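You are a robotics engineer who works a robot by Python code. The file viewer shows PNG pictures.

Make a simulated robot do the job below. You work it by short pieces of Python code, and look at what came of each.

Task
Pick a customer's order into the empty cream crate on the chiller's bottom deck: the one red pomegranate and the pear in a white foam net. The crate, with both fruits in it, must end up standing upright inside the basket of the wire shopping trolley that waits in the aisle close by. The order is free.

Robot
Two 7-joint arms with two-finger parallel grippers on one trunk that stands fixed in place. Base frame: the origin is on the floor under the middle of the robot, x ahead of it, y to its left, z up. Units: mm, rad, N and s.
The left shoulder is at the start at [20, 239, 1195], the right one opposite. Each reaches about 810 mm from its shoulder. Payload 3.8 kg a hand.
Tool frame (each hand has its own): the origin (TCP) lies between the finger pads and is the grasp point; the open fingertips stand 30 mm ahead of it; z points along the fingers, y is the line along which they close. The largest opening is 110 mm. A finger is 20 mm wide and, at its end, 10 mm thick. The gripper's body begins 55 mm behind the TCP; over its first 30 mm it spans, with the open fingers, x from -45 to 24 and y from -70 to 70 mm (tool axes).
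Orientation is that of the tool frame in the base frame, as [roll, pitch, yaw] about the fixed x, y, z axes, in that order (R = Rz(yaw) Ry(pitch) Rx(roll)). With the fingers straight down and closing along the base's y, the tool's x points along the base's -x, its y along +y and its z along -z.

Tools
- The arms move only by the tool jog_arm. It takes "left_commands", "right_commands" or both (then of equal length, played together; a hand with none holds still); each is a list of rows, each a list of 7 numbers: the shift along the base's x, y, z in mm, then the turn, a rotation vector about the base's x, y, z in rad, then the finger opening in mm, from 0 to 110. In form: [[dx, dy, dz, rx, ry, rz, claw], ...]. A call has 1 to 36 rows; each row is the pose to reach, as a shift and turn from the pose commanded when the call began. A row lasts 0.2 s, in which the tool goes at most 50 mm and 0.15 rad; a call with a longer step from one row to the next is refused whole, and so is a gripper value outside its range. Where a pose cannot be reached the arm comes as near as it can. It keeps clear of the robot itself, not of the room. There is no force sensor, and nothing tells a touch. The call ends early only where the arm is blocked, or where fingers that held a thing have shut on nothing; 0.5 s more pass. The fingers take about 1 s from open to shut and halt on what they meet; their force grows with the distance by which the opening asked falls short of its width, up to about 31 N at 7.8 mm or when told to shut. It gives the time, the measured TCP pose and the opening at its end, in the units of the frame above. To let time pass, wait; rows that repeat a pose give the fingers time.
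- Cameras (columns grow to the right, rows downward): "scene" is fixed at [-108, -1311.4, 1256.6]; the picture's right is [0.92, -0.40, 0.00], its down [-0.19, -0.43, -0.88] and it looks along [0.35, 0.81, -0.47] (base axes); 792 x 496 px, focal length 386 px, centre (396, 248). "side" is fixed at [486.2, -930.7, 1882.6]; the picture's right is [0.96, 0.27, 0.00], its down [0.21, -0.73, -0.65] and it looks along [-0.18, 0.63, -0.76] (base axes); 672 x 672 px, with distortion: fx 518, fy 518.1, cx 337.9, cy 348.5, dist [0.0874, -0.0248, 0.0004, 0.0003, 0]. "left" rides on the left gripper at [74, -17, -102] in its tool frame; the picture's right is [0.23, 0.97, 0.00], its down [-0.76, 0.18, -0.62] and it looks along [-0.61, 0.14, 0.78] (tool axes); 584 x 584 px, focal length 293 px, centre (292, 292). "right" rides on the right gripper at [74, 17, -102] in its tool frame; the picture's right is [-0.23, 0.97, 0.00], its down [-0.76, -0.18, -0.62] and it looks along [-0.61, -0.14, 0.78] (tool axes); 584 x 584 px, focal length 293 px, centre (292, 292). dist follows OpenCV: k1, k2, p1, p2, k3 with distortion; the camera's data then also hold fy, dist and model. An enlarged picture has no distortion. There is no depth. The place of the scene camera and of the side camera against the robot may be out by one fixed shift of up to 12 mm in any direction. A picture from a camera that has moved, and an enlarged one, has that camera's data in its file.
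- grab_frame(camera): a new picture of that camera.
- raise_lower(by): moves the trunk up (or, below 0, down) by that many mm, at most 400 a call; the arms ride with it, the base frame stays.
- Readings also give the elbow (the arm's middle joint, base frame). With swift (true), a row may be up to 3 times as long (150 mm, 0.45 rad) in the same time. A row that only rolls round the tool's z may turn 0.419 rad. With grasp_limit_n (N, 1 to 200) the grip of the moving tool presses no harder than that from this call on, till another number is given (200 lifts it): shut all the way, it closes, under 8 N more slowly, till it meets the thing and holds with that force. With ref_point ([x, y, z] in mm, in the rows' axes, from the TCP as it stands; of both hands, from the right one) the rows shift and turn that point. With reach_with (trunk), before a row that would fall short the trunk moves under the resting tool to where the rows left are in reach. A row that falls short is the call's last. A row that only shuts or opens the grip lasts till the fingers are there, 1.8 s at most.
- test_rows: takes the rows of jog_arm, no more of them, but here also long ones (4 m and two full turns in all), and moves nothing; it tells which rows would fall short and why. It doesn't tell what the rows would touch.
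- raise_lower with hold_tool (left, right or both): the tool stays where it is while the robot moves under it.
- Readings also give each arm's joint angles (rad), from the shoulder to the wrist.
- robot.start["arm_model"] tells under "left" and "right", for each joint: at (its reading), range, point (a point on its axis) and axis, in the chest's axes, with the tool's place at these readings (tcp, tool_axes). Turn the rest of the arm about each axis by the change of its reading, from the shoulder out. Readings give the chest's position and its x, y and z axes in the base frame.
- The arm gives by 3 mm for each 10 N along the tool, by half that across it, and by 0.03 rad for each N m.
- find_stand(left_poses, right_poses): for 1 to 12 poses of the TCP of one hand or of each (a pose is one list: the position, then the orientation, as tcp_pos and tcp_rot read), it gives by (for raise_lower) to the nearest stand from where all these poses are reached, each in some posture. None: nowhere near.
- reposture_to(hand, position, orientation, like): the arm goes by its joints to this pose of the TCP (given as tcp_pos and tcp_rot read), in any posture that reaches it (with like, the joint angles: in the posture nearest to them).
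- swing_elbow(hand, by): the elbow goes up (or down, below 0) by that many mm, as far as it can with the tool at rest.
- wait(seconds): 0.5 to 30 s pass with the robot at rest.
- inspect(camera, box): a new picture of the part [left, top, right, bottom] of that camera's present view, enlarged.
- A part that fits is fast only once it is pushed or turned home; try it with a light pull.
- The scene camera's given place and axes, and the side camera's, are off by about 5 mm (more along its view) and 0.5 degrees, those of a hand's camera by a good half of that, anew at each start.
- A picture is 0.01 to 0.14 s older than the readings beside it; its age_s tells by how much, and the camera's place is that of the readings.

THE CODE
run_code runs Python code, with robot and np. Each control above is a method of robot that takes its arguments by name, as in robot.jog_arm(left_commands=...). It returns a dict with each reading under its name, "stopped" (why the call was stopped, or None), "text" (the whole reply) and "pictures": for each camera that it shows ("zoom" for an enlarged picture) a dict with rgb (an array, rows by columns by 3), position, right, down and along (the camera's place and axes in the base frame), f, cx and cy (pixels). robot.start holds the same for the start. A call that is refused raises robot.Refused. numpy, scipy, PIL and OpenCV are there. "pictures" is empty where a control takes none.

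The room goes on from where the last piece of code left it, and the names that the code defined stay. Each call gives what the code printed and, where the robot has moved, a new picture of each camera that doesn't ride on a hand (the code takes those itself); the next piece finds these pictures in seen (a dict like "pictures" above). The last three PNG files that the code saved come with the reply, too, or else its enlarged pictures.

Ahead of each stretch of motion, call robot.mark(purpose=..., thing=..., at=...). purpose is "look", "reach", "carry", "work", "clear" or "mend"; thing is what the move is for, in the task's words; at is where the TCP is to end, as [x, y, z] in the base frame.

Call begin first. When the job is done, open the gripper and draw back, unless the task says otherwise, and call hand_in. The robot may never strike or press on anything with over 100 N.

Request:
begin()

```text
The code runs in /workdir/runs/start0.
clock: 0.0
left_tcp_pos: [372.6, 469.5, 1302.8]
left_tcp_rot: [-3.141, 0.001, -3.138]
left_width: 110.1
left_joint angles: [-0.213, 2.234, 0.482, 1.388, 2.194, -1.85, 0.143]
left_elbow: [90.5, 484.9, 1393.3]
right_tcp_pos: [356.4, -15.8, 1288.2]
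right_tcp_rot: [-3.141, 0.001, -3.14]
right_width: 110.4
right_joint angles: [2.002, 0.201, -1.208, 1.508, -1.133, 2.011, -1.655]
right_elbow: [308.5, -273.2, 1339.6]
trunk travel left (down, up): [-291.0, 279.0]
chest position: [0.2, -1.1, 1194.6]
chest axes: [[1.0, 0.0, 0.0], [0.0, 1.0, 0.0], [0.0, 0.0, 1.0]]
at 0 s; pictures: scene, side
```

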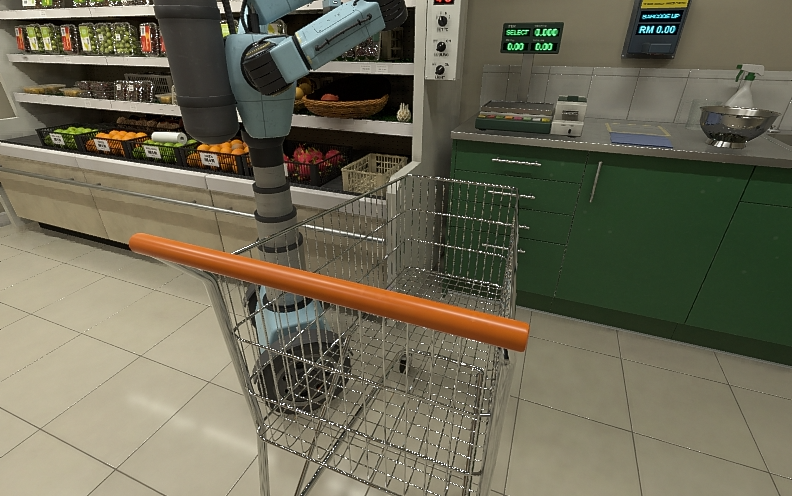

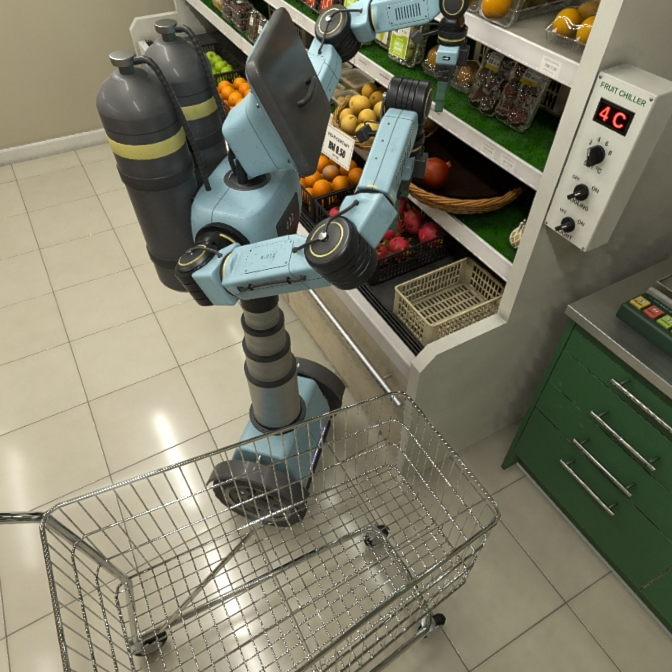

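```python
from PIL import Image
import json
S=robot.start
print({k:v for k,v in S.items() if k not in('pictures','text')})
for k,p in S['pictures'].items(): print(k,{a:b for a,b in p.items() if a!='rgb'})
def save(p,name): Image.fromarray(np.asarray(p['rgb']).astype(np.uint8)).save(name)
L0=robot.grab_frame(camera='left')['pictures']; R0=robot.grab_frame(camera='right')['pictures']
print(L0.keys())
L0=L0['left'];R0=R0['right']
save(L0,'L0.png');save(R0,'R0.png')
for p in (L0,R0): print({a:b for a,b in p.items() if a!='rgb'})
```

```text
{'stopped': None, 'clock': 0.0, 'left_tcp_pos': [372.6, 469.5, 1302.8], 'left_tcp_rot': [-3.141, 0.001, -3.138], 'left_width': 110.1, 'left_joint angles': [-0.213, 2.234, 0.482, 1.388, 2.194, -1.85, 0.143], 'left_elbow': [90.5, 484.9, 1393.3], 'right_tcp_pos': [356.4, -15.8, 1288.2], 'right_tcp_rot': [-3.141, 0.001, -3.14], 'right_width': 110.4, 'right_joint angles': [2.002, 0.201, -1.208, 1.508, -1.133, 2.011, -1.655], 'right_elbow': [308.5, -273.2, 1339.6], 'trunk travel left (down, up)': [-291.0, 279.0], 'chest position': [0.2, -1.1, 1194.6], 'chest axes': [[1.0, 0.0, 0.0], [0.0, 1.0, 0.0], [0.0, 0.0, 1.0]], 'arm_model': {'left': {'at': [-0.21363, 2.23367, 0.48084, 1.38736, 2.19301, -1.84935, 0.14312], 'range': [[-1.15192, 2.96706], [-0.40143, 2.56563], [-2.56563, 2.56563], [0.03491, 2.51327], [-2.86234, 2.86234], [-2.00713, 2.00713], [-3.00197, 3.00197]], 'point': [[20.0, 169.8, 0.0], [20.0, 238.8, 0.0], [32.6, 315.0, 58.2], [90.0, 484.5, 198.9], [179.3, 496.0, 241.7], [371.9, 468.5, 297.4], [371.9, 468.5, 242.4]], 'axis': [[0.0, -1.0, 0.0], [0.9773, 0.0, -0.2119], [-0.1304, -0.7882, -0.6014], [0.3039, 0.5456, -0.781], [-0.9517, 0.1361, -0.2753], [-0.1415, -0.9899, -0.0003], [-0.0004, -0.0003, 1.0]], 'slides': [False, False, False, False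, False, False, False], 'tcp': [372.0, 468.5, 107.4], 'tool_axes': [[-1.0, -0.0012, -0.0004], [-0.0012, 1.0, 0.0003], [0.0004, 0.0003, -1.0]]}, 'right': {'at': [2.00277, 0.20054, -1.20812, 1.50779, -1.1322, 2.00992, -1.65527], 'range': [[-1.15192, 2.96706], [-0.40143, 2.56563], [-2.56563, 2.56563], [0.03491, 2.51327], [-2.86234, 2.86234], [-2.00713, 2.00713], [-3.00197, 3.00197]], 'point': [[20.0, -169.8, 0.0], [20.0, -238.8, 0.0], [106.1, -258.1, 39.7], [307.5, -275.9, 144.1], [341.1, -197.6, 196.0], [356.6, -15.1, 282.0], [356.6, -15.1, 227.0]], 'axis': [[0.0, -1.0, 0.0], [0.4186, 0.0, -0.9082], [0.89, -0.1992, 0.4102], [-0.4556, -0.3477, 0.8195], [0.0766, 0.9018, 0.4253], [-0.9964, 0.0846, 0.0001], [-0.0001, 0.0001, -1.0]], 'slides': [False, False, False, False, False, False, False], 'tcp': [356.5, -15.1, 92.0], 'tool_axes': [[-1.0, 0.0001, 0.0001], [0.0001, 1.0, 0.0001], [-0.0001, 0.0001, -1.0]]}}}
scene {'position': array([ -108. , -1311.4,  1256.6]), 'right': array([ 0.9184, -0.3957,  0.    ]), 'down': array([-0.1867, -0.4333, -0.8817]), 'along': array([ 0.3489,  0.8097, -0.4718]), 'f': 385.8, 'cx': 396.0, 'cy': 248.0, 'age_s': 0.073}
right {'position': array([2.8300e+02, 1.0000e+00, 1.3893e+03]), 'right': array([0.2274, 0.9738, 0.0011]), 'down': array([ 0.7616, -0.1785,  0.6229]), 'along': array([ 0.6068, -0.1409, -0.7823]), 'f': 293.3, 'cx': 292.0, 'cy': 292.0, 'age_s': 0.056}
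left {'position': array([ 298. ,  451.4, 1404.6]), 'right': array([-2.277e-01,  9.738e-01,  9.000e-04]), 'down': array([0.7607, 0.1773, 0.6244]), 'along': array([ 0.6078,  0.1428, -0.7812]), 'f': 293.3, 'cx': 292.0, 'cy': 292.0, 'age_s': 0.052}
side {'position': array([ 486.2, -930.7, 1882.6]), 'right': array([0.9622, 0.2724, 0.    ]), 'down': array([ 0.2061, -0.728 , -0.6539]), 'along': array([-0.1781,  0.6292, -0.7566]), 'f': 518.0, 'cx': 337.9, 'cy': 348.5, 'fy': 518.1, 'dist': array([ 0.0874, -0.0248,  0.0004,  0.0003,  0.    ]), 'model': 'radial', 'age_s': 0.101}
dict_keys(['left'])
{'position': array([ 298. ,  451.4, 1404.6]), 'right': array([-2.277e-01,  9.738e-01,  9.000e-04]), 'down': array([0.7607, 0.1773, 0.6244]), 'along': array([ 0.6078,  0.1428, -0.7812]), 'f': 293.3, 'cx': 292.0, 'cy': 292.0, 'age_s': 0.052}
{'position': array([2.8300e+02, 1.0000e+00, 1.3893e+03]), 'right': array([0.2274, 0.9738, 0.0011]), 'down': array([ 0.7616, -0.1785,  0.6229]), 'along': array([ 0.6068, -0.1409, -0.7823]), 'f': 293.3, 'cx': 292.0, 'cy': 292.0, 'age_s': 0.056}
at 0 s; pictures: L0.png, R0.png
```

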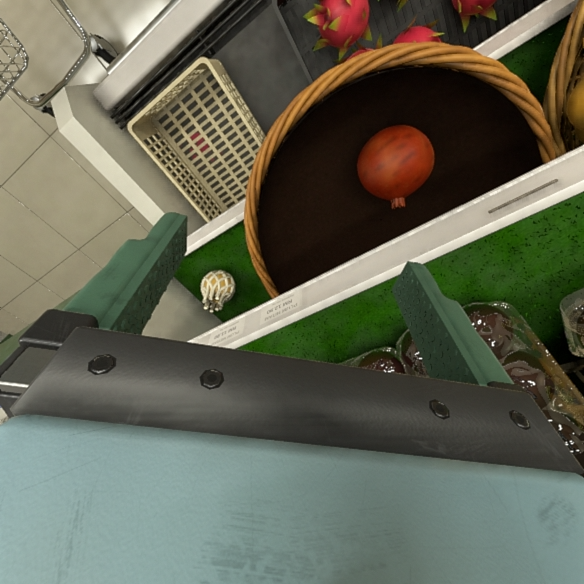

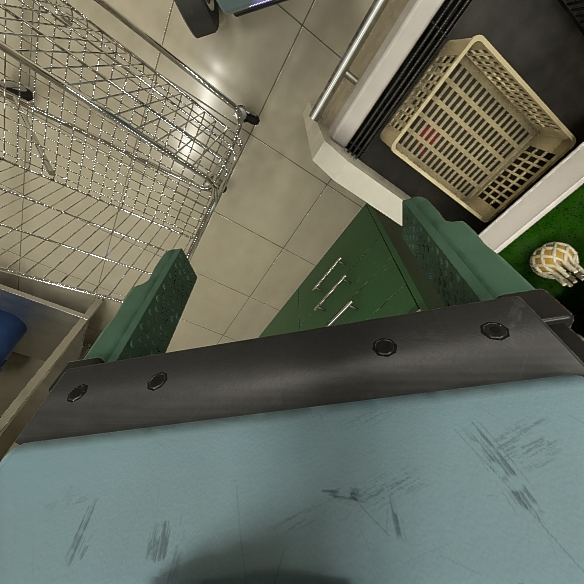

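```python
import cv2
def zoom(cam,box,name):
    r=robot.inspect(camera=cam,box=box)['pictures']
    p=r['zoom']; save(p,name); print(name,p['rgb'].shape,{a:b for a,b in p.items() if a!='rgb'}); return p
Zs1=zoom('side',[370,130,590,350],'Zs1.png')
Zc1=zoom('scene',[270,50,450,230],'Zc1.png')
Zl1=zoom('left',[90,30,330,330],'Zl1.png')
```

```text
Zs1.png (672, 672, 3) {'position': array([ 486.2, -930.7, 1882.6]), 'right': array([0.9622, 0.2724, 0.    ]), 'down': array([ 0.2061, -0.728 , -0.6539]), 'along': array([-0.1781,  0.6292, -0.7566]), 'f': 1604.5, 'cx': -96.3, 'cy': 667.1, 'age_s': 0.101}
Zc1.png (496, 792, 3) {'position': array([ -108. , -1311.4,  1256.6]), 'right': array([ 0.9184, -0.3957,  0.    ]), 'down': array([-0.1867, -0.4333, -0.8817]), 'along': array([ 0.3489,  0.8097, -0.4718]), 'f': 1063.2, 'cx': 495.2, 'cy': 545.6, 'age_s': 0.073}
Zl1.png (584, 584, 3) {'position': array([ 298. ,  451.4, 1404.6]), 'right': array([-2.277e-01,  9.738e-01,  9.000e-04]), 'down': array([0.7607, 0.1773, 0.6244]), 'along': array([ 0.6078,  0.1428, -0.7812]), 'f': 570.9, 'cx': 451.6, 'cy': 510.0, 'age_s': 0.052}
at 0 s; pictures: Zs1.png, Zc1.png, Zl1.png
```

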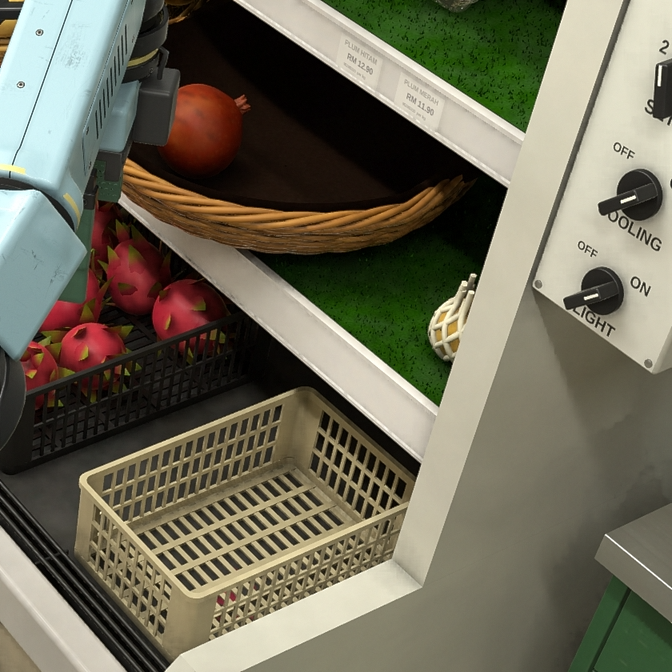

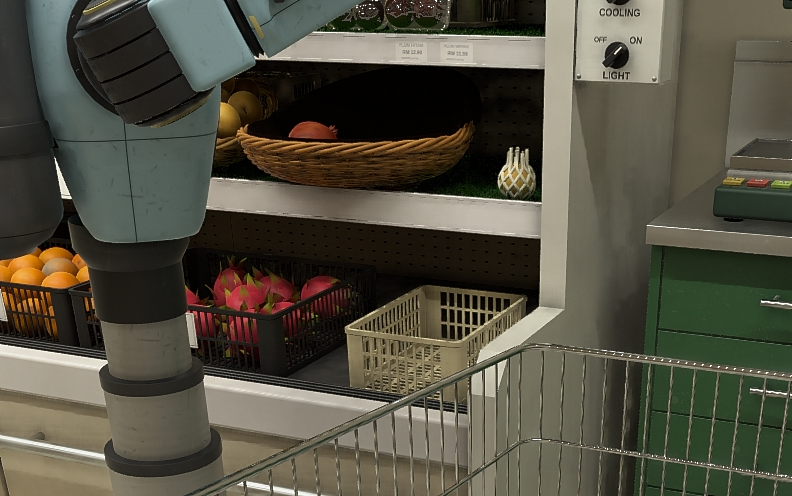

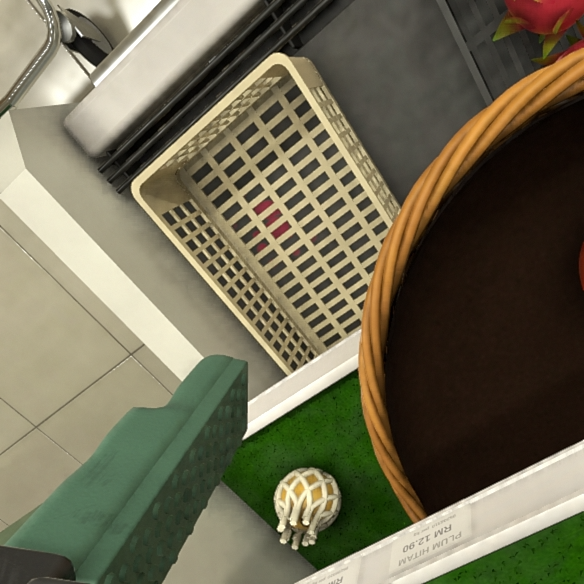

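```python
def ray(p,u,v):
    f=p['f']; fy=p.get('fy',f)
    if p.get('dist') is not None:
        K=np.array([[f,0,p['cx']],[0,fy,p['cy']],[0,0,1.]])
        x,y=cv2.undistortPoints(np.array([[[u,v]]],float),K,np.array(p['dist'],float))[0,0]
    else: x=(u-p['cx'])/f; y=(v-p['cy'])/fy
    d=np.array(p['along'])+x*np.array(p['right'])+y*np.array(p['down'])
    return np.array(p['position'],float),d/np.linalg.norm(d)
def proj(p,X):
    X=np.atleast_2d(np.array(X,float))-p['position']
    z=X@p['along']; x=X@p['right']/z; y=X@p['down']/z
    if p.get('dist') is not None:
        k1,k2,p1,p2,k3=p['dist']; r2=x*x+y*y; s=1+k1*r2+k2*r2**2+k3*r2**3
        x,y=x*s+2*p1*x*y+p2*(r2+2*x*x), y*s+p1*(r2+2*y*y)+2*p2*x*y
    return np.stack([p['cx']+p['f']*x,p['cy']+p.get('fy',p['f'])*y],1)
def tri(*obs):
    A=np.zeros((3,3));b=np.zeros(3);rs=[]
    for p,u,v in obs:
        o,d=ray(p,u,v);M=np.eye(3)-np.outer(d,d);A+=M;b+=M@o;rs.append((o,M))
    X=np.linalg.solve(A,b)
    return X.round(1),[round(float(np.linalg.norm(M@(X-o))),1) for o,M in rs]
def onz(p,u,v,z):
    o,d=ray(p,u,v);return (o+d*(z-o[2])/d[2]).round(1)
Zr1=zoom('right',[344,20,584,300],'Zr1.png')
Zl2=zoom('left',[330,100,460,230],'Zl2.png')
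Zc2=zoom('scene',[310,130,440,210],'Zc2.png')
```

```text
Zr1.png (584, 584, 3) {'position': array([2.8300e+02, 1.0000e+00, 1.3893e+03]), 'right': array([0.2274, 0.9738, 0.0011]), 'down': array([ 0.7616, -0.1785,  0.6229]), 'along': array([ 0.6068, -0.1409, -0.7823]), 'f': 611.7, 'cx': -25.0, 'cy': 567.3, 'age_s': 0.056}
Zl2.png (584, 584, 3) {'position': array([ 298. ,  451.4, 1404.6]), 'right': array([-2.277e-01,  9.738e-01,  9.000e-04]), 'down': array([0.7607, 0.1773, 0.6244]), 'along': array([ 0.6078,  0.1428, -0.7812]), 'f': 1317.4, 'cx': -170.7, 'cy': 862.5, 'age_s': 0.052}
Zc2.png (496, 792, 3) {'position': array([ -108. , -1311.4,  1256.6]), 'right': array([ 0.9184, -0.3957,  0.    ]), 'down': array([-0.1867, -0.4333, -0.8817]), 'along': array([ 0.3489,  0.8097, -0.4718]), 'f': 2350.7, 'cx': 523.9, 'cy': 723.2, 'age_s': 0.073}
at 0 s; pictures: Zr1.png, Zl2.png, Zc2.png
```

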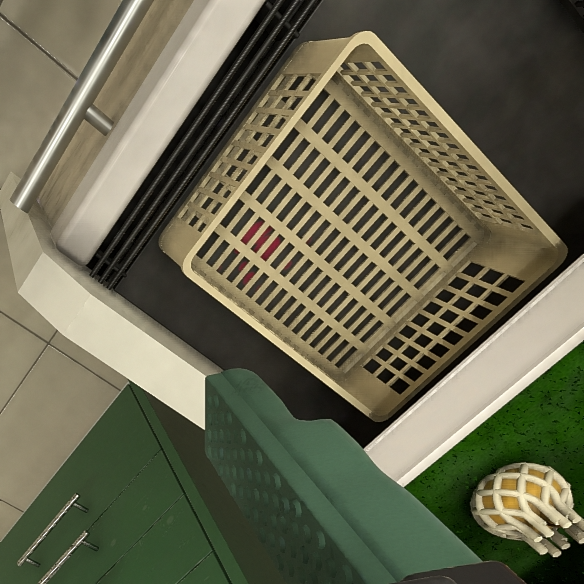

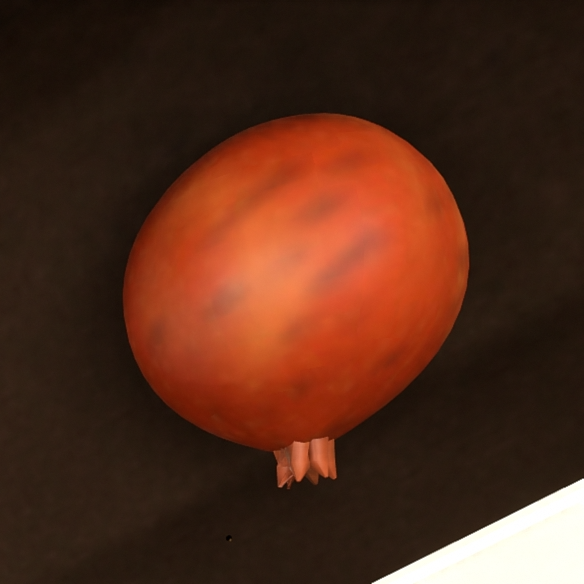

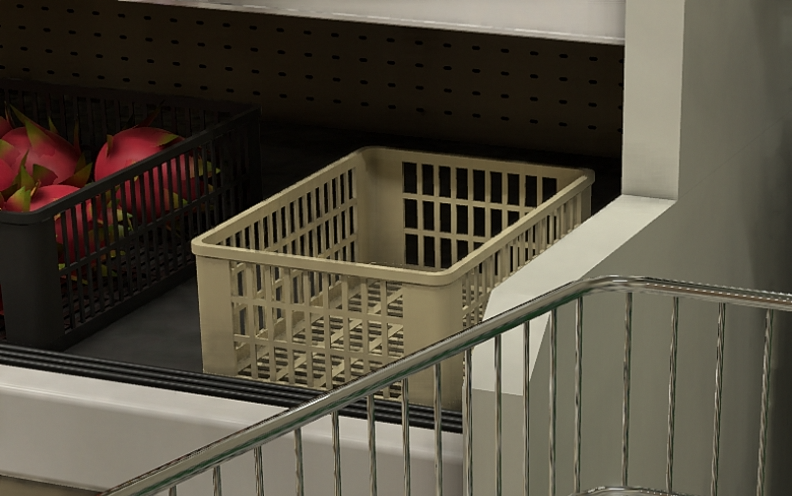

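```python
SC=S['pictures']['scene'];SD=S['pictures']['side']
print('A',tri((Zs1,80,478),(Zc2,193,243),(Zr1,365,33),(Zl1,280,54)))
print('B',tri((Zs1,190,597),(Zc2,443,279),(Zr1,184,268),(Zl1,133,188)))
print('C',tri((Zc2,593,173),(Zr1,377,419)))
print('D',tri((Zs1,308,388),(Zc2,367,148),(Zr1,566,248)))
print('A hand',tri((Zr1,365,33),(Zl1,280,54)),'B hand',tri((Zr1,184,268),(Zl1,133,188)))
print('A bottom',tri((Zs1,76,553),(Zc2,204,373),(Zr1,305,43)))
print('pear',tri((Zc1,516,181),(Zr1,520,501),(Zl1,307,499)), tri((Zr1,520,501),(Zl1,307,499)))
print('pear top',tri((Zc1,518,149),(Zr1,563,540),(Zl1,297,534)))
print('pom',tri((Zs1,198,130),(Zl2,296,281)), tri((Zs1,198,130),(Zl2,296,281),(Zc1,311,146)))
print('pom crown',tri((Zs1,245,103),(Zl2,306,478),(Zc1,335,130)))
```

```text
A (array([327.8, 303.1, 760.5]), [2.9, 2.4, 3.8, 5.0])
B (array([466.4, 164.8, 758.7]), [4.0, 0.6, 2.8, 5.9])
C (array([671.6, 366.3, 760.7]), [3.0, 3.0])
D (array([533.2, 509.4, 760.1]), [2.8, 3.3, 5.9])
A hand (array([328.5, 304.1, 757.4]), [4.2, 4.2]) B hand (array([469.5, 164.5, 753.5]), [3.9, 3.9])
A bottom (array([328.5, 295.2, 663.8]), [6.1, 3.3, 3.9])
pear (array([663.5, 389.7, 952.2]), [1.2, 5.0, 4.4]) (array([665.9, 390.3, 949.1]), [4.5, 4.5])
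pear top (array([ 667. ,  390.1, 1002.5]), [1.6, 4.5, 3.5])
pom (array([371.1, 613.4, 984.1]), [3.1, 3.1]) (array([370.7, 607.3, 993.8]), [6.6, 3.5, 4.0])
pom crown (array([ 416.6,  625.2, 1018.3]), [7.3, 4.4, 4.0])
at 0 s; pictures: none, as the robot has not moved
```

```python
c45=np.sqrt(.5)
N=np.array([c45,c45,0]);T=np.array([-c45,c45,0]);Z=np.array([0,0,1.])
def ch(X): X=np.array(X,float); return np.array([X@N,X@T,X[2]]).round(1)
def W(d,s,z): return d*N+s*T+z*Z
def line_s(*obs):
    A=[];b=[]
    for p,u,v in obs:
        o,d=ray(p,u,v); o2=np.array([o@N,o[2]]); d2=np.array([d@N,d[2]]); d2/=np.linalg.norm(d2); n=np.array([-d2[1],d2[0]])
        A.append(n);b.append(n@o2)
    A=np.array(A);b=np.array(b);x=np.linalg.lstsq(A,b,rcond=None)[0]
    return x.round(1),(A@x-b).round(1)
Zc3=zoom('scene',[290,50,440,144],'Zc3.png')
Zs2=zoom('side',[20,360,520,672],'Zs2.png')
Zc4=zoom('scene',[110,160,560,496],'Zc4.png')
```

```text
Zc3.png (496, 792, 3) {'position': array([ -108. , -1311.4,  1256.6]), 'right': array([ 0.9184, -0.3957,  0.    ]), 'down': array([-0.1867, -0.4333, -0.8817]), 'along': array([ 0.3489,  0.8097, -0.4718]), 'f': 2035.9, 'cx': 559.6, 'cy': 1044.8, 'age_s': 0.073}
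Zs2.png (672, 672, 3) {'position': array([ 486.2, -930.7, 1882.6]), 'right': array([0.9622, 0.2724, 0.    ]), 'down': array([ 0.2061, -0.728 , -0.6539]), 'along': array([-0.1781,  0.6292, -0.7566]), 'f': 711.0, 'cx': 424.5, 'cy': 205.4, 'age_s': 0.101}
Zc4.png (496, 792, 3) {'position': array([ -108. , -1311.4,  1256.6]), 'right': array([ 0.9184, -0.3957,  0.    ]), 'down': array([-0.1867, -0.4333, -0.8817]), 'along': array([ 0.3489,  0.8097, -0.4718]), 'f': 569.6, 'cx': 486.0, 'cy': 129.9, 'age_s': 0.073}
at 0 s; pictures: Zc3.png, Zs2.png, Zc4.png
```

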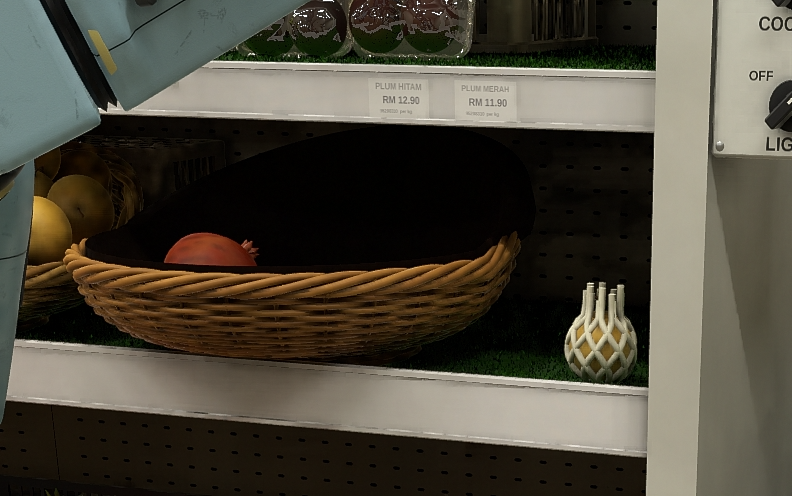

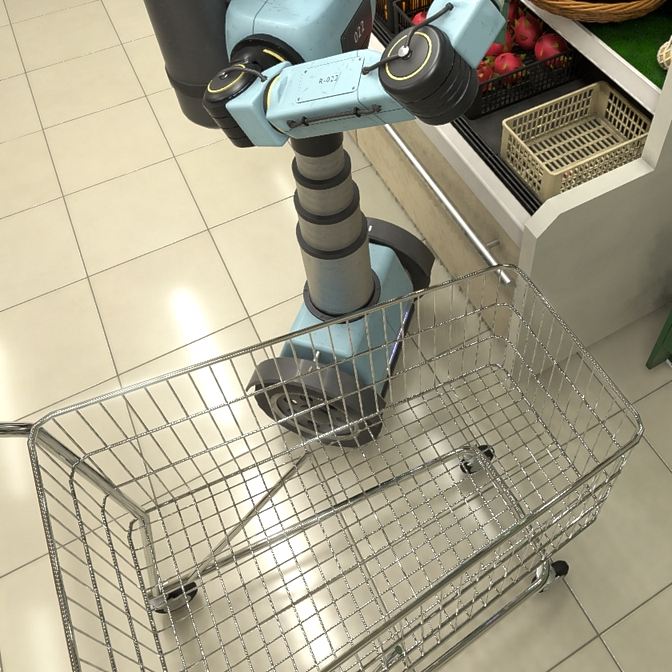

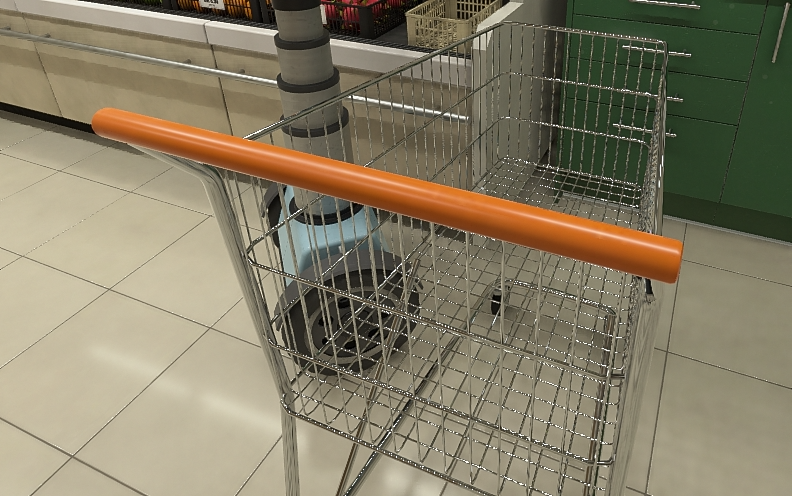

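```python
for n,o in dict(FL=((Zs2,511,266),(Zc4,505,22)),FR=((Zs2,642,428),(Zc4,666,42)),RL=((Zs2,31,428),(Zc4,210,160)),FLb=((Zs2,499,364),(Zc4,503,158)),RLb=((Zs2,147,517),(Zc4,287,410)),FRb=((Zs2,600,512),(Zc4,645,187))).items(): print(n,tri(*o))
print('shelf1 rail top front',line_s((Zc3,600,390),(Zs1,400,388),(Zr1,500,408)))
print('shelf1 rail top back',line_s((Zc3,600,385),(Zs1,400,379),(Zr1,500,413),(Zl1,300,404)))
print('shelf1 rail bottom',line_s((Zc3,600,452),(Zs1,400,444),(Zr1,500,332)))
print('shelf2 rail top back',line_s((Zc3,600,69),(Zs1,450,83),(L0,450,254)))
print('shelf2 rail bottom',line_s((Zc3,600,130),(Zs1,450,147),(L0,450,209)))
print('label',ch(tri((Zc3,400,100),(Zs1,358,58),(Zl1,428,540))[0]),tri((Zc3,400,100),(Zs1,358,58),(Zl1,428,540))[1])
# side wall
for n,o in dict(w_in=((Zs1,391,559),(Zc2,622,195)),w_out=((Zs1,422,587),(Zc2,677,200)),w_f_in=((Zs1,181,654),(Zc2,493,289),(Zr1,46,253),(Zl1,27,168))).items(): X,e=tri(*o); print(n,ch(X),e)
print(ch([663.5,389.7,952]),ch([371,613,984]))
```

```text
FL (array([ 430.3, -174.8,  861.4]), [1.6, 1.6])
FR (array([ 681. , -418.1,  859.6]), [3.8, 3.8])
RL (array([-171.7, -676.1,  915.3]), [6.7, 6.7])
FLb (array([ 435.9, -166.9,  495.1]), [2.8, 2.8])
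RLb (array([-162.7, -644.7,  430.8]), [4.3, 4.3])
FRb (array([ 684.9, -422.4,  498.6]), [1.7, 1.7])
shelf1 rail top front (array([654.7, 934. ]), array([-0. ,  3.6, -3.6]))
shelf1 rail top back (array([666.8, 932.4]), array([-3.2,  4.9,  1. , -3.7]))
shelf1 rail bottom (array([645.3, 884.9]), array([ 0., -0.,  0.]))
shelf2 rail top back (array([ 721.3, 1173. ]), array([-1.7,  4.8, -3.5]))
shelf2 rail bottom (array([ 708.4, 1129. ]), array([-1.2,  2.7, -1.8]))
label [ 709.2  -20.2 1150.4] [4.1, 6.5, 4.5]
w_in [ 629.5 -279.   778. ] [1.1, 1.1]
w_out [ 630.4 -322.1  778.3] [0.7, 0.7]
w_f_in [ 364.2 -279.4  776.7] [15.2, 8.7, 43.4, 24.5]
[ 744.7 -193.6  952. ] [695.8 171.1 984. ]
at 0 s; pictures: none, as the robot has not moved
```

```python
Zs3=zoom('side',[360,0,560,220],'Zs3.png')
Zc5=zoom('scene',[150,0,450,190],'Zc5.png')
Zc6=zoom('scene',[0,0,300,190],'Zc6.png')
```

```text
Zs3.png (672, 672, 3) {'position': array([ 486.2, -930.7, 1882.6]), 'right': array([0.9622, 0.2724, 0.    ]), 'down': array([ 0.2061, -0.728 , -0.6539]), 'along': array([-0.1781,  0.6292, -0.7566]), 'f': 1645.7, 'cx': -44.1, 'cy': 1072.5, 'age_s': 0.101}
Zc5.png (496, 792, 3) {'position': array([ -108. , -1311.4,  1256.6]), 'right': array([ 0.9184, -0.3957,  0.    ]), 'down': array([-0.1867, -0.4333, -0.8817]), 'along': array([ 0.3489,  0.8097, -0.4718]), 'f': 1007.2, 'cx': 646.6, 'cy': 647.4, 'age_s': 0.073}
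Zc6.png (496, 792, 3) {'position': array([ -108. , -1311.4,  1256.6]), 'right': array([ 0.9184, -0.3957,  0.    ]), 'down': array([-0.1867, -0.4333, -0.8817]), 'along': array([ 0.3489,  0.8097, -0.4718]), 'f': 1007.2, 'cx': 1033.8, 'cy': 647.4, 'age_s': 0.073}
at 0 s; pictures: Zs3.png, Zc5.png, Zc6.png
```

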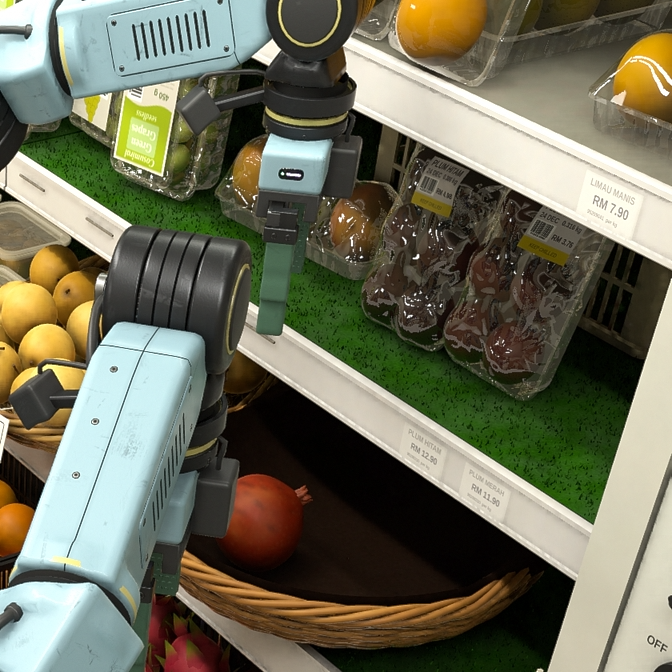

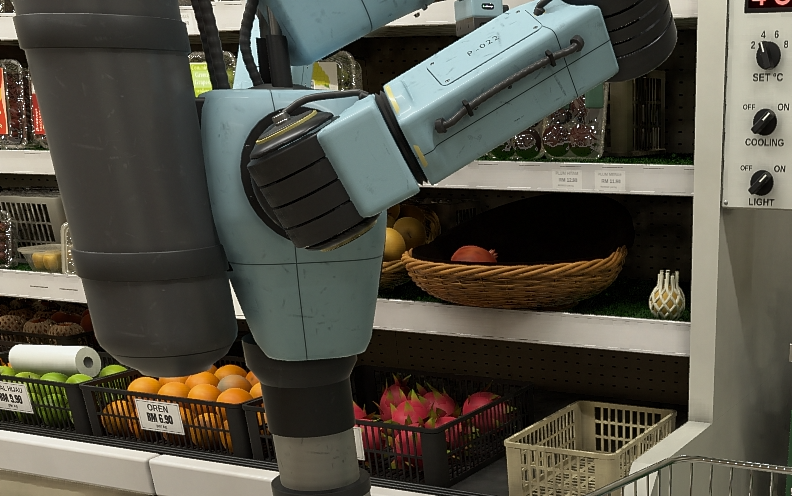

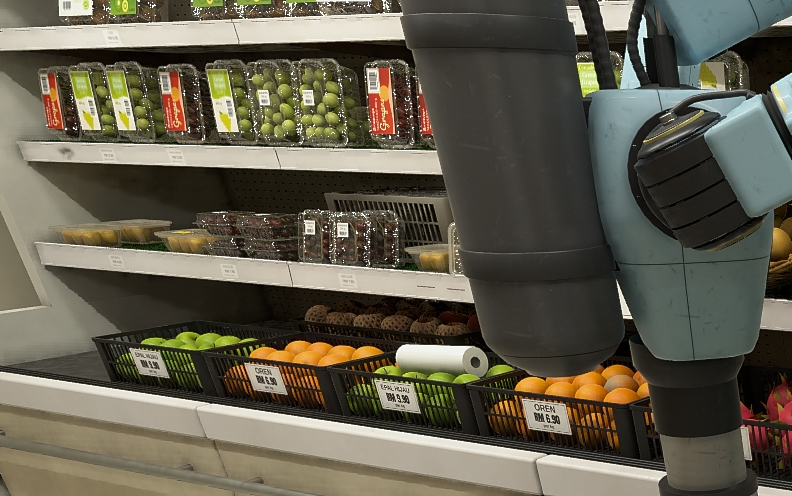

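```python
from scipy.optimize import least_squares
from scipy.spatial.transform import Rotation as Rot
obsL=[(272,290),(255,250),(251,210),(259,170),(280,128),(315,92),(360,66),(410,54),(460,60),(505,82),(535,115),(552,152)]
obsS=[(135,183),(180,203),(230,217),(290,226),(350,222),(400,210),(440,193)]
obsC=[(72,262),(110,275),(180,283),(280,285),(380,282),(450,274),(490,262),(512,243)]
def rimpts(q,n=720):
    d,s,z,a,b,t=q;th=np.linspace(0,2*np.pi,n)
    return np.array([W(d+a*np.cos(x)*np.cos(t),s+b*np.sin(x),z+a*np.cos(x)*np.sin(t)) for x in th])
def res(q):
    P=rimpts(q);r=[]
    for p,ob in((L0,obsL),(Zs1,obsS),(Zc3,obsC)):
        for u,v in ob:
            o,d=ray(p,u,v);r.append(np.min(np.linalg.norm(np.cross(P-o,d),axis=1)))
    return r
sol=least_squares(res,[780,100,1050,200,230,.3],x_scale=[1,1,1,1,1,.005],diff_step=1e-3);print(sol.x.round(2),np.round(sol.fun,1))
RIM=rimpts(sol.x,37)
for X in RIM[8:29]:print(ch(X))
# pomegranate cone fit
im=Zl2['rgb'].astype(float);m=((im[...,0]>75)&(im[...,0]>1.6*im[...,2])).astype(np.uint8)
m=cv2.morphologyEx(m,cv2.MORPH_OPEN,cv2.getStructuringElement(cv2.MORPH_ELLIPSE,(91,91)))
c=max(cv2.findContours(m,cv2.RETR_EXTERNAL,cv2.CHAIN_APPROX_NONE)[0],key=len)[:,0]
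D=np.array([ray(Zl2,*x)[1] for x in c]);a=np.linalg.lstsq(D,np.ones(len(D)),rcond=None)[0];ax=a/np.linalg.norm(a)
ang=np.arccos(D@ax);uv=proj(Zl2,Zl2['position']+ax*400)[0];X,e=tri((Zl2,*uv),(Zs1,198,130))
dist=np.linalg.norm(X-Zl2['position']);print(uv,X,ch(X),e,dist*np.sin([ang.min(),ang.mean(),ang.max()]))
print('side dia',92/1604.5*((X-Zs1['position'])@Zs1['along']))
print('pear dia',71/2035.9*((np.array([663.5,389.7,952])-Zc3['position'])@Zc3['along']))
Zs4=zoom('side',[280,60,460,300],'Zs4.png')
Zl3=zoom('left',[400,0,584,200],'Zl3.png')
```

```text
[7.95320e+02 1.22370e+02 1.02053e+03 2.28640e+02 2.05920e+02 7.00000e-02] [2.1 2.  1.3 1.5 1.3 2.2 2.  1.1 1.  0.4 1.2 2.8 7.3 4.7 4.4 6.1 4.2 1.1
 3.3 0.5 6.8 7.4 5.9 1.1 2.7 2.3 4.6]
[ 834.9  325.2 1023.2]
[ 795.3  328.3 1020.5]
[ 755.7  325.2 1017.9]
[ 717.3  315.9 1015.4]
[ 681.2  300.7 1013. ]
[ 648.7  280.1 1010.8]
[ 620.6  254.7 1008.9]
[ 597.7  225.3 1007.4]
[ 580.9  192.8 1006.3]
[ 570.6  158.1 1005.6]
[ 567.2  122.4 1005.4]
[ 570.6   86.6 1005.6]
[ 580.9   51.9 1006.3]
[ 597.7   19.4 1007.4]
[ 620.6  -10.  1008.9]
[ 648.7  -35.4 1010.8]
[ 681.2  -56.  1013. ]
[ 717.3  -71.1 1015.4]
[ 755.7  -80.4 1017.9]
[ 795.3  -83.5 1020.5]
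[ 834.9  -80.4 1023.2]
[288.70131227 289.13616531] [372.3 611.2 985.9] [695.4 168.9 985.9] [4.2, 4.2] [44.8542816  46.94284618 49.27335219]
side dia 95.69217244001247
pear dia 62.433802396974315
Zs4.png (672, 672, 3) {'position': array([ 486.2, -930.7, 1882.6]), 'right': array([0.9622, 0.2724, 0.    ]), 'down': array([ 0.2061, -0.728 , -0.6539]), 'along': array([-0.1781,  0.6292, -0.7566]), 'f': 1490.0, 'cx': 244.5, 'cy': 810.6, 'age_s': 0.101}
Zl3.png (584, 584, 3) {'position': array([ 298. ,  451.4, 1404.6]), 'right': array([-2.277e-01,  9.738e-01,  9.000e-04]), 'down': array([0.7607, 0.1773, 0.6244]), 'along': array([ 0.6078,  0.1428, -0.7812]), 'f': 856.3, 'cx': -268.6, 'cy': 852.6, 'age_s': 0.052}
at 0 s; pictures: Zs4.png, Zl3.png
```

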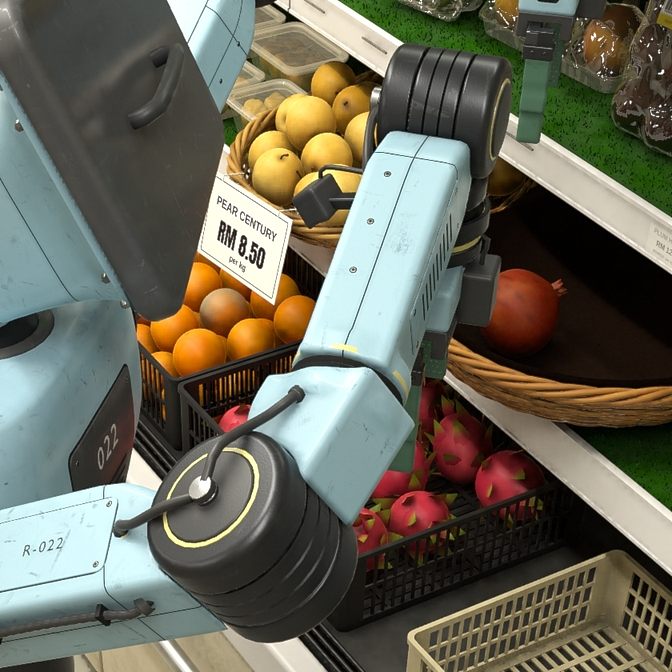

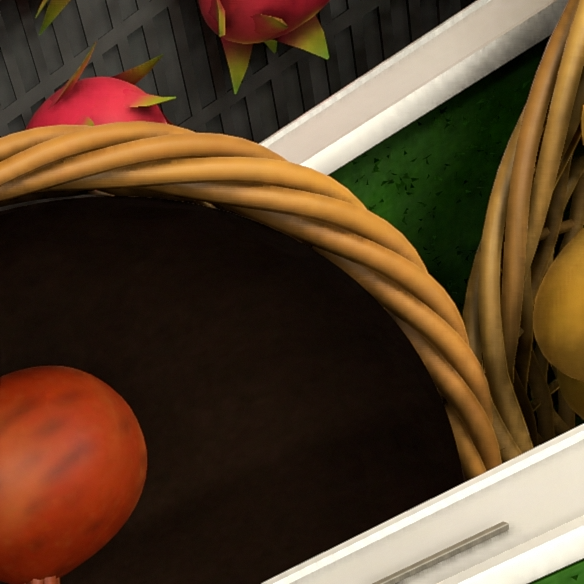

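```python
R_down=np.diag([-1.,1,-1])
def ori(tilt=0,yaw=0,spin=0,side=0):
    # fingers lean by tilt (deg) toward heading (45+yaw); spin about tool z; side: lean about N
    return Rot.from_rotvec(N*np.radians(side)).as_matrix()@Rot.from_euler('z',45+yaw,degrees=True).as_matrix()@Rot.from_euler('y',-tilt,degrees=True).as_matrix()@Rot.from_euler('z',spin,degrees=True).as_matrix()@R_down
def rpy(R): return Rot.from_matrix(R).as_euler('xyz')
def Rm(e): return Rot.from_euler('xyz',e).as_matrix()
def grid(x,y,z,n=(3,5,3)): return np.stack(np.meshgrid(np.linspace(*x,n[0]),np.linspace(*y,n[1]),np.linspace(*z,n[2])),-1).reshape(-1,3)
def handpts(hand,w):
    out={}
    sg=-1 if hand=='left' else 1
    f=[]
    for s in(1,-1):
        for z,t in((30,10),(10,14),(-10,18),(-30,22),(-55,24)):
            for x in(-10,10):
                f+=[[x,s*w/2,z,0],[x,s*(w/2+t),z,0]]
    out['finger']=np.array(f,float)
    b=np.vstack([grid((-45,24),(-70,70),(-85,-55),(4,8,2)),grid((-45,24),(-45,45),(-120,-85),(4,5,3))]);out['body']=np.c_[b,np.zeros(len(b))]
    out['flange']=np.array([[0,0,-125,37],[0,0,-145,37]],float)
    out['wrist']=np.array([[0,0,-190,52.]])
    out['cam']=np.array([[82,sg*19,-112,22.],[55,sg*12,-130,12]])
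    return out
BOX=dict(shelf1=((650,1100),(-280,1500),(883,934)),shelf2=((708,1100),(-280,1500),(1127,1175)),plums=((730,1100),(-150,1500),(1175,1300)),shelf3=((750,1100),(-280,1500),(1365,1415)),
 wall_up=((628,1200),(-323,-277),(0,2000)),wall_low=((400,1200),(-323,-277),(0,780)),wall_nose=((350,420),(-323,-277),(0,745)),lip=((350,432),(-280,1500),(0,690)),black=((435,860),(70,1500),(600,790)),panel=((620,760),(-450,-322),(1090,1450)))
RIMc=np.array([ch(x) for x in rimpts(sol.x,200)])
def clear(hand,p,R,w,extra=None,skip=()):
    res=[]
    H=handpts(hand,w)
    if extra is not None:H['load']=extra
    for k,P in H.items():
        X=p+P[:,:3]@R.T;C=np.c_[X@N,X@T,X[:,2]]
        for n,b in BOX.items():
            if (k,n) in skip: continue
            b=np.array(b,float);q=np.maximum(b[:,0]-C,C-b[:,1]);dd=np.linalg.norm(np.maximum(q,0),axis=1)+np.minimum(q.max(1),0)-P[:,3]
            res.append((round(dd.min()),k,n))
        dd=np.linalg.norm(C[:,None]-RIMc[None],axis=2).min(1)-P[:,3]-13;res.append((round(dd.min()),k,'wicker'))
    return sorted(res)[:3]
POM=W(695.4,168.9,986);PEAR=W(745,-194,951)
for tilt in(15,20,25,30):
    for spin in(0,-25,-45):
        R=ori(tilt,0,spin);print('pom',tilt,spin,clear('left',POM-5*R[:,2],R,110,skip=[('finger','shelf1')]))
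for tilt in(30,35,40):
    for yaw in(0,-15,-30):
        R=ori(tilt,yaw);print('pear',tilt,yaw,clear('left',PEAR-10*R[:,2],R,85,skip=[('finger','shelf1')]))
R=ori(4);print(robot.find_stand(right_poses=[list(W(446,-115,722))+list(rpy(ori(4,0,-90)))])['text'])
print(robot.find_stand(right_poses=[list(W(446,-115,722))+list(rpy(ori(4,0,90)))])['text'])
cur={h:(np.array(S[h+'_tcp_pos']),Rm(S[h+'_tcp_rot'])) for h in('left','right')}
def row(h,p,R,w): return list(p-cur[h][0])+list(Rot.from_matrix(R@cur[h][1].T).as_rotvec())+[w]
R=ori(35,-15)
print(robot.test_rows(left_commands=[row('left',PEAR-150*R[:,2],R,85),row('left',PEAR-10*R[:,2],R,85)]))
```

```text
pom 15 0 [(9, 'body', 'shelf2'), (11, 'wrist', 'shelf2'), (12, 'flange', 'shelf2')]
pom 15 -25 [(5, 'body', 'shelf2'), (11, 'wrist', 'shelf2'), (12, 'flange', 'shelf2')]
pom 15 -45 [(4, 'body', 'shelf2'), (11, 'wrist', 'shelf2'), (12, 'flange', 'shelf2')]
pom 20 0 [(15, 'body', 'shelf2'), (23, 'flange', 'shelf2'), (27, 'wrist', 'shelf2')]
pom 20 -25 [(3, 'body', 'shelf2'), (23, 'flange', 'shelf2'), (27, 'cam', 'wicker')]
pom 20 -45 [(2, 'body', 'shelf2'), (23, 'flange', 'shelf2'), (27, 'wrist', 'shelf2')]
pom 25 0 [(17, 'cam', 'wicker'), (24, 'body', 'wicker'), (26, 'body', 'shelf2')]
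pom 25 -25 [(11, 'body', 'shelf2'), (17, 'cam', 'wicker'), (34, 'flange', 'shelf2')]
pom 25 -45 [(8, 'body', 'shelf2'), (21, 'cam', 'wicker'), (30, 'body', 'wicker')]
pom 30 0 [(6, 'cam', 'wicker'), (20, 'body', 'wicker'), (25, 'finger', 'wicker')]
pom 30 -25 [(7, 'cam', 'wicker'), (23, 'body', 'shelf2'), (38, 'body', 'wicker')]
pom 30 -45 [(12, 'cam', 'wicker'), (20, 'body', 'shelf2'), (23, 'body', 'wicker')]
pear 30 0 [(11, 'wrist', 'shelf2'), (13, 'body', 'wall_up'), (17, 'finger', 'wall_up')]
pear 30 -15 [(8, 'wrist', 'shelf2'), (14, 'body', 'wall_up'), (19, 'flange', 'shelf2')]
pear 30 -30 [(-2, 'wrist', 'shelf2'), (13, 'body', 'wicker'), (14, 'flange', 'shelf2')]
pear 35 0 [(13, 'body', 'wall_up'), (16, 'finger', 'wall_up'), (27, 'wrist', 'shelf2')]
pear 35 -15 [(15, 'body', 'wall_up'), (23, 'wrist', 'shelf2'), (25, 'finger', 'wall_up')]
pear 35 -30 [(11, 'body', 'wicker'), (12, 'wrist', 'shelf2'), (23, 'body', 'wall_up')]
pear 40 0 [(13, 'body', 'wall_up'), (16, 'finger', 'wall_up'), (32, 'wrist', 'wall_up')]
pear 40 -15 [(17, 'body', 'wall_up'), (25, 'finger', 'wall_up'), (29, 'body', 'wicker')]
pear 40 -30 [(11, 'body', 'wicker'), (26, 'body', 'wall_up'), (26, 'wrist', 'shelf2')]
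by: None
by: None
{'stopped': None, 'text': 'left hand would fall short: row 2 (row 2: joint 1, 2 at its end (1 is at the shoulder); short by 47.0 mm and 0.0 rad; another posture of the arm reaches the last pose; with reach_with the robot looks for a place from which the rows are in reach)', 'left hand would fall short': 'row 2 (row 2: joint 1, 2 at its end (1 is at the shoulder); short by 47.0 mm and 0.0 rad; another posture of the arm reaches the last pose; with reach_with the robot looks for a place from which the rows are in reach)', 'pictures': {}}
at 0 s; pictures: scene, side
```

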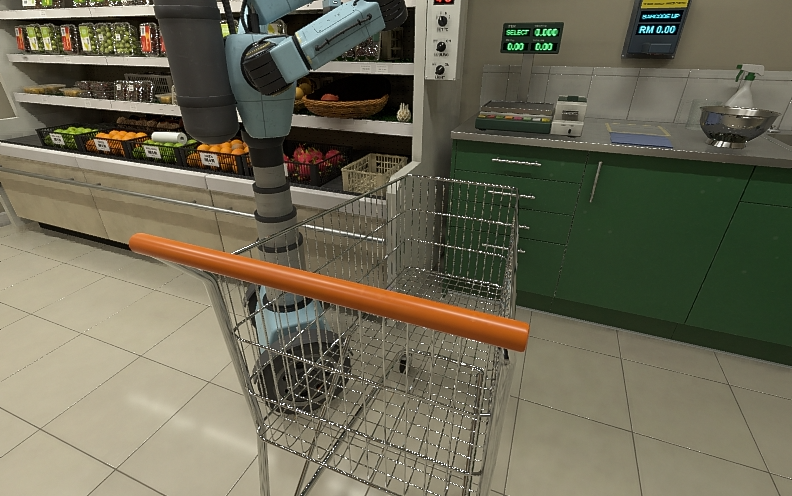

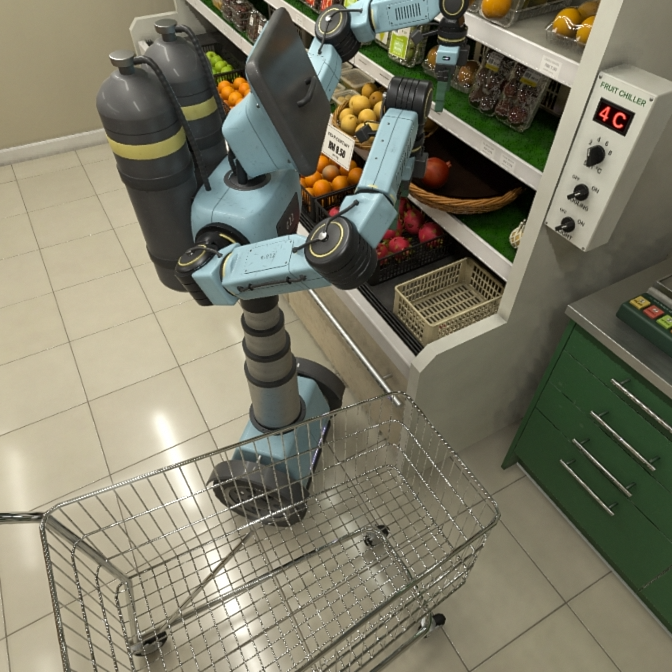

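```python
AM=S['arm_model']
def fk(h,q,cz=1194.6):
    m=AM[h];R=np.eye(3);t=np.zeros(3);pts=[];axs=[]
    for i in range(7):
        p=np.array(m['point'][i]);a=np.array(m['axis'][i]);a=a/np.linalg.norm(a)
        pts.append(R@p+t);axs.append(R@a)
        th=q[i]-m['at'][i];K=np.array([[0,-a[2],a[1]],[a[2],0,-a[0]],[-a[1],a[0],0]]);Ri=np.eye(3)+np.sin(th)*K+(1-np.cos(th))*K@K
        t=R@(p-Ri@p)+t;R=R@Ri
    o=np.array([0,0,cz])
    return R@np.array(m['tcp'])+t+o,R@np.array(m['tool_axes']).T,np.array(pts)+o,np.array(axs)
def ik(h,p,R,q0,cz=1194.6,it=80):
    lo,hi=np.array(AM[h]['range']).T;q=np.array(q0,float)
    for _ in range(it):
        P,Q,pts,axs=fk(h,q,cz);e=np.r_[(p-P)/300,Rot.from_matrix(R@Q.T).as_rotvec()]
        if np.linalg.norm(e)<1e-3:break
        J=np.vstack([np.cross(axs,P-pts).T/300,axs.T])
        dq=J.T@np.linalg.solve(J@J.T+1e-3*np.eye(6),e)
        bl=((q<=lo+.021)&(dq<0))|((q>=hi-.021)&(dq>0))
        if bl.any(): J[:,bl]=0;dq=J.T@np.linalg.solve(J@J.T+1e-3*np.eye(6),e)
        dq*=min(1,.4/np.abs(dq).max());q=np.clip(q+dq,lo+.02,hi-.02)
    return q,np.linalg.norm(e)
rng=np.random.default_rng(0)
def sols(h,p,R,cz=1194.6,n=25):
    lo,hi=np.array(AM[h]['range']).T;out=[]
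    for _ in range(n):
        q,e=ik(h,p,R,rng.uniform(lo,hi),cz,50)
        if e<2e-3: out.append((np.minimum(q-lo,hi-q).min(),q))
    return sorted(out,key=lambda x:-x[0])
np.set_printoptions(suppress=True,linewidth=160,precision=2)
def show(n,h,p,R,cz=1194.6,k=3):
    s=sols(h,p,R,cz);print(n,cz,len(s))
    for m,q in s[:k]:print('   ',round(m,2),q,'elbow',ch(fk(h,q,cz)[2][3]))
show('pear','left',PEAR,ori(37,-15))
show('pom','left',POM,ori(23,0))
show('place','left',W(560,-115,712),ori(15,0))
show('crateL','left',W(585,-17,725),ori(20,0))
for t in(30,45,60):
    show('crateR long %d'%t,'right',W(570,-215,745),ori(t,0),910)
show('crateR front','right',W(446,-115,740),ori(0,0,90,35),910)
show('crateR front','right',W(446,-115,740),ori(0,0,90,-35),910)
for cz in(1000,1100,1195): show('trolley','right',W(-130,-510,535),ori(0,0),cz)
R=ori(37,-15)
for via in ([W(500,60,1000)],[W(450,0,1050)],[W(450,100,950)]):
    print(robot.test_rows(left_commands=[row('left',v,ori(20,-15),85) for v in via]+[row('left',PEAR-150*R[:,2],R,85),row('left',PEAR-10*R[:,2],R,85)])['text'])
R2=ori(23,0)
print(robot.test_rows(left_commands=[row('left',POM-150*R2[:,2],R2,110),row('left',POM,R2,110),row('left',POM-120*R2[:,2],R2,110),row('left',W(480,-50,1080),R2,110),row('left',W(560,-115,712),R2,110),row('left',W(540,-150,1000),R,110),row('left',PEAR-100*R[:,2],R,85),row('left',PEAR-10*R[:,2],R,85)])['text'])
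```

```text
pear 1194.6 14
    0.69 [ 1.01  0.54 -0.71  1.09  0.43 -1.32  0.8 ] elbow [ 468.5   80.9 1061. ]
    0.69 [ 1.    0.53 -0.68  1.09  0.41 -1.32  0.79] elbow [ 466.7   79.1 1058.1]
    0.54 [ 0.87  0.14  0.1   1.09 -0.21 -1.37  0.34] elbow [ 402.4    1.2 1012.6]
pom 1194.6 14
    0.75 [ 0.84  1.67 -1.    1.77 -1.88  1.16 -2.14] elbow [ 415.1  379.8 1211.5]
    0.75 [ 1.48  1.65 -1.59  1.77  1.22 -1.22  0.98] elbow [ 413.6  381.9 1193.6]
    0.56 [-0.14  2.01 -0.4   1.77  1.53 -0.75  1.08] elbow [ 424.6  333.5 1315. ]
place 1194.6 13
    0.59 [ 1.19  0.69 -1.97  1.36  1.04 -0.93  1.79] elbow [ 485.4  114.  1086.2]
    0.44 [ 0.3   0.03  0.09  1.36 -0.16 -1.47  0.69] elbow [280.8  76.2 896.1]
    0.42 [ 0.31  0.01  0.11  1.36 -0.18 -1.46  0.67] elbow [277.2  71.7 896.2]
crateL 1194.6 16
    0.77 [ 0.38  0.88 -0.82  1.59  0.55 -1.24  1.4 ] elbow [421.4 249.4 997.1]
    0.62 [ 0.15  0.61 -0.31  1.59  0.32 -1.38  1.08] elbow [356.2 231.6 932. ]
    0.49 [ 0.14  0.08  0.27  1.59 -0.13 -1.44  0.51] elbow [259.4 127.9 881.1]
crateR long 30 910 0
crateR long 45 910 10
    0.06 [ 1.43 -0.34 -1.44  0.82 -2.12  0.89 -2.66] elbow [ 147.3 -293.9  873.9]
    0.06 [ 1.43 -0.34 -1.43  0.82  1.02 -0.89  0.47] elbow [ 147.2 -293.6  872.7]
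    0.06 [ 1.39 -0.35 -1.36  0.82 -2.19  0.92 -2.69] elbow [ 146.9 -291.4  864.3]
crateR long 60 910 9
    0.19 [ 1.43 -0.22 -1.61  1.06 -2.43  0.65 -2.24] elbow [ 130.5 -329.8  866.3]
    0.18 [ 1.35 -0.22 -1.49  1.06  0.65 -0.7   0.8 ] elbow [ 128.  -326.5  844.9]
    0.18 [ 1.52 -0.23 -1.75  1.06  0.76 -0.58  1.02] elbow [ 133.5 -329.   889.4]
crateR front 910 8
    0.02 [ 1.51 -0.38 -1.51  0.71 -1.08  1.41  1.82] elbow [ 152.7 -283.2  895.1]
    0.02 [ 1.47 -0.38 -1.42  0.71  1.95 -1.45 -1.3 ] elbow [ 152.5 -282.1  885.8]
    0.02 [ 1.47 -0.38 -1.41  0.71 -1.19  1.45  1.84] elbow [ 152.5 -282.1  885.5]
crateR front 910 0
trolley 1000 10
    0.6 [-0.34  0.87  0.01  1.82  0.82 -1.41 -0.6 ] elbow [-357.3 -328.1  793.4]
    0.56 [ 1.12  1.37 -2.01  1.82  1.16 -0.76 -0.14] elbow [-320.6 -456.2  949. ]
    0.46 [-0.31  0.68  0.15  1.82  0.69 -1.54 -0.75] elbow [-335.1 -294.6  755.5]
trolley 1100 12
    1.03 [ 0.3   1.13 -1.17  1.48  1.05 -0.78 -0.32] elbow [-309.9 -422.6  947.4]
    1.03 [ 0.02  1.03 -0.72  1.48  0.95 -0.93 -0.45] elbow [-324.7 -388.9  917. ]
    1.03 [ 0.12  1.08 -0.9   1.48  1.   -0.87 -0.4 ] elbow [-319.9 -403.6  930.2]
trolley 1195 10
    0.96 [ 0.18  0.79 -0.91  1.    1.02 -0.73 -0.66] elbow [-261.5 -375.7  957.8]
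    0.96 [ 0.32  0.84 -1.24  1.    1.17 -0.61 -0.57] elbow [-251.9 -399.5  974.8]
    0.73 [-0.02  0.33  0.2   1.    0.38 -1.07 -1.17] elbow [-216.6 -276.8  891.4]
every row is in reach
left hand would fall short: row 3 (row 3: joint 1, 2 at its end (1 is at the shoulder); short by 44.0 mm and 0.0 rad; another posture of the arm reaches the last pose; with reach_with the robot looks for a place from which the rows are in reach)
left hand would fall short: row 1, 2 (row 1: joint 4 at its end (1 is at the shoulder); short by 75.0 mm and 0.122 rad; another posture of the arm reaches the last pose; with reach_with the robot looks for a place from which the rows are in reach)
every row is in reach
at 0 s; pictures: scene, side
```

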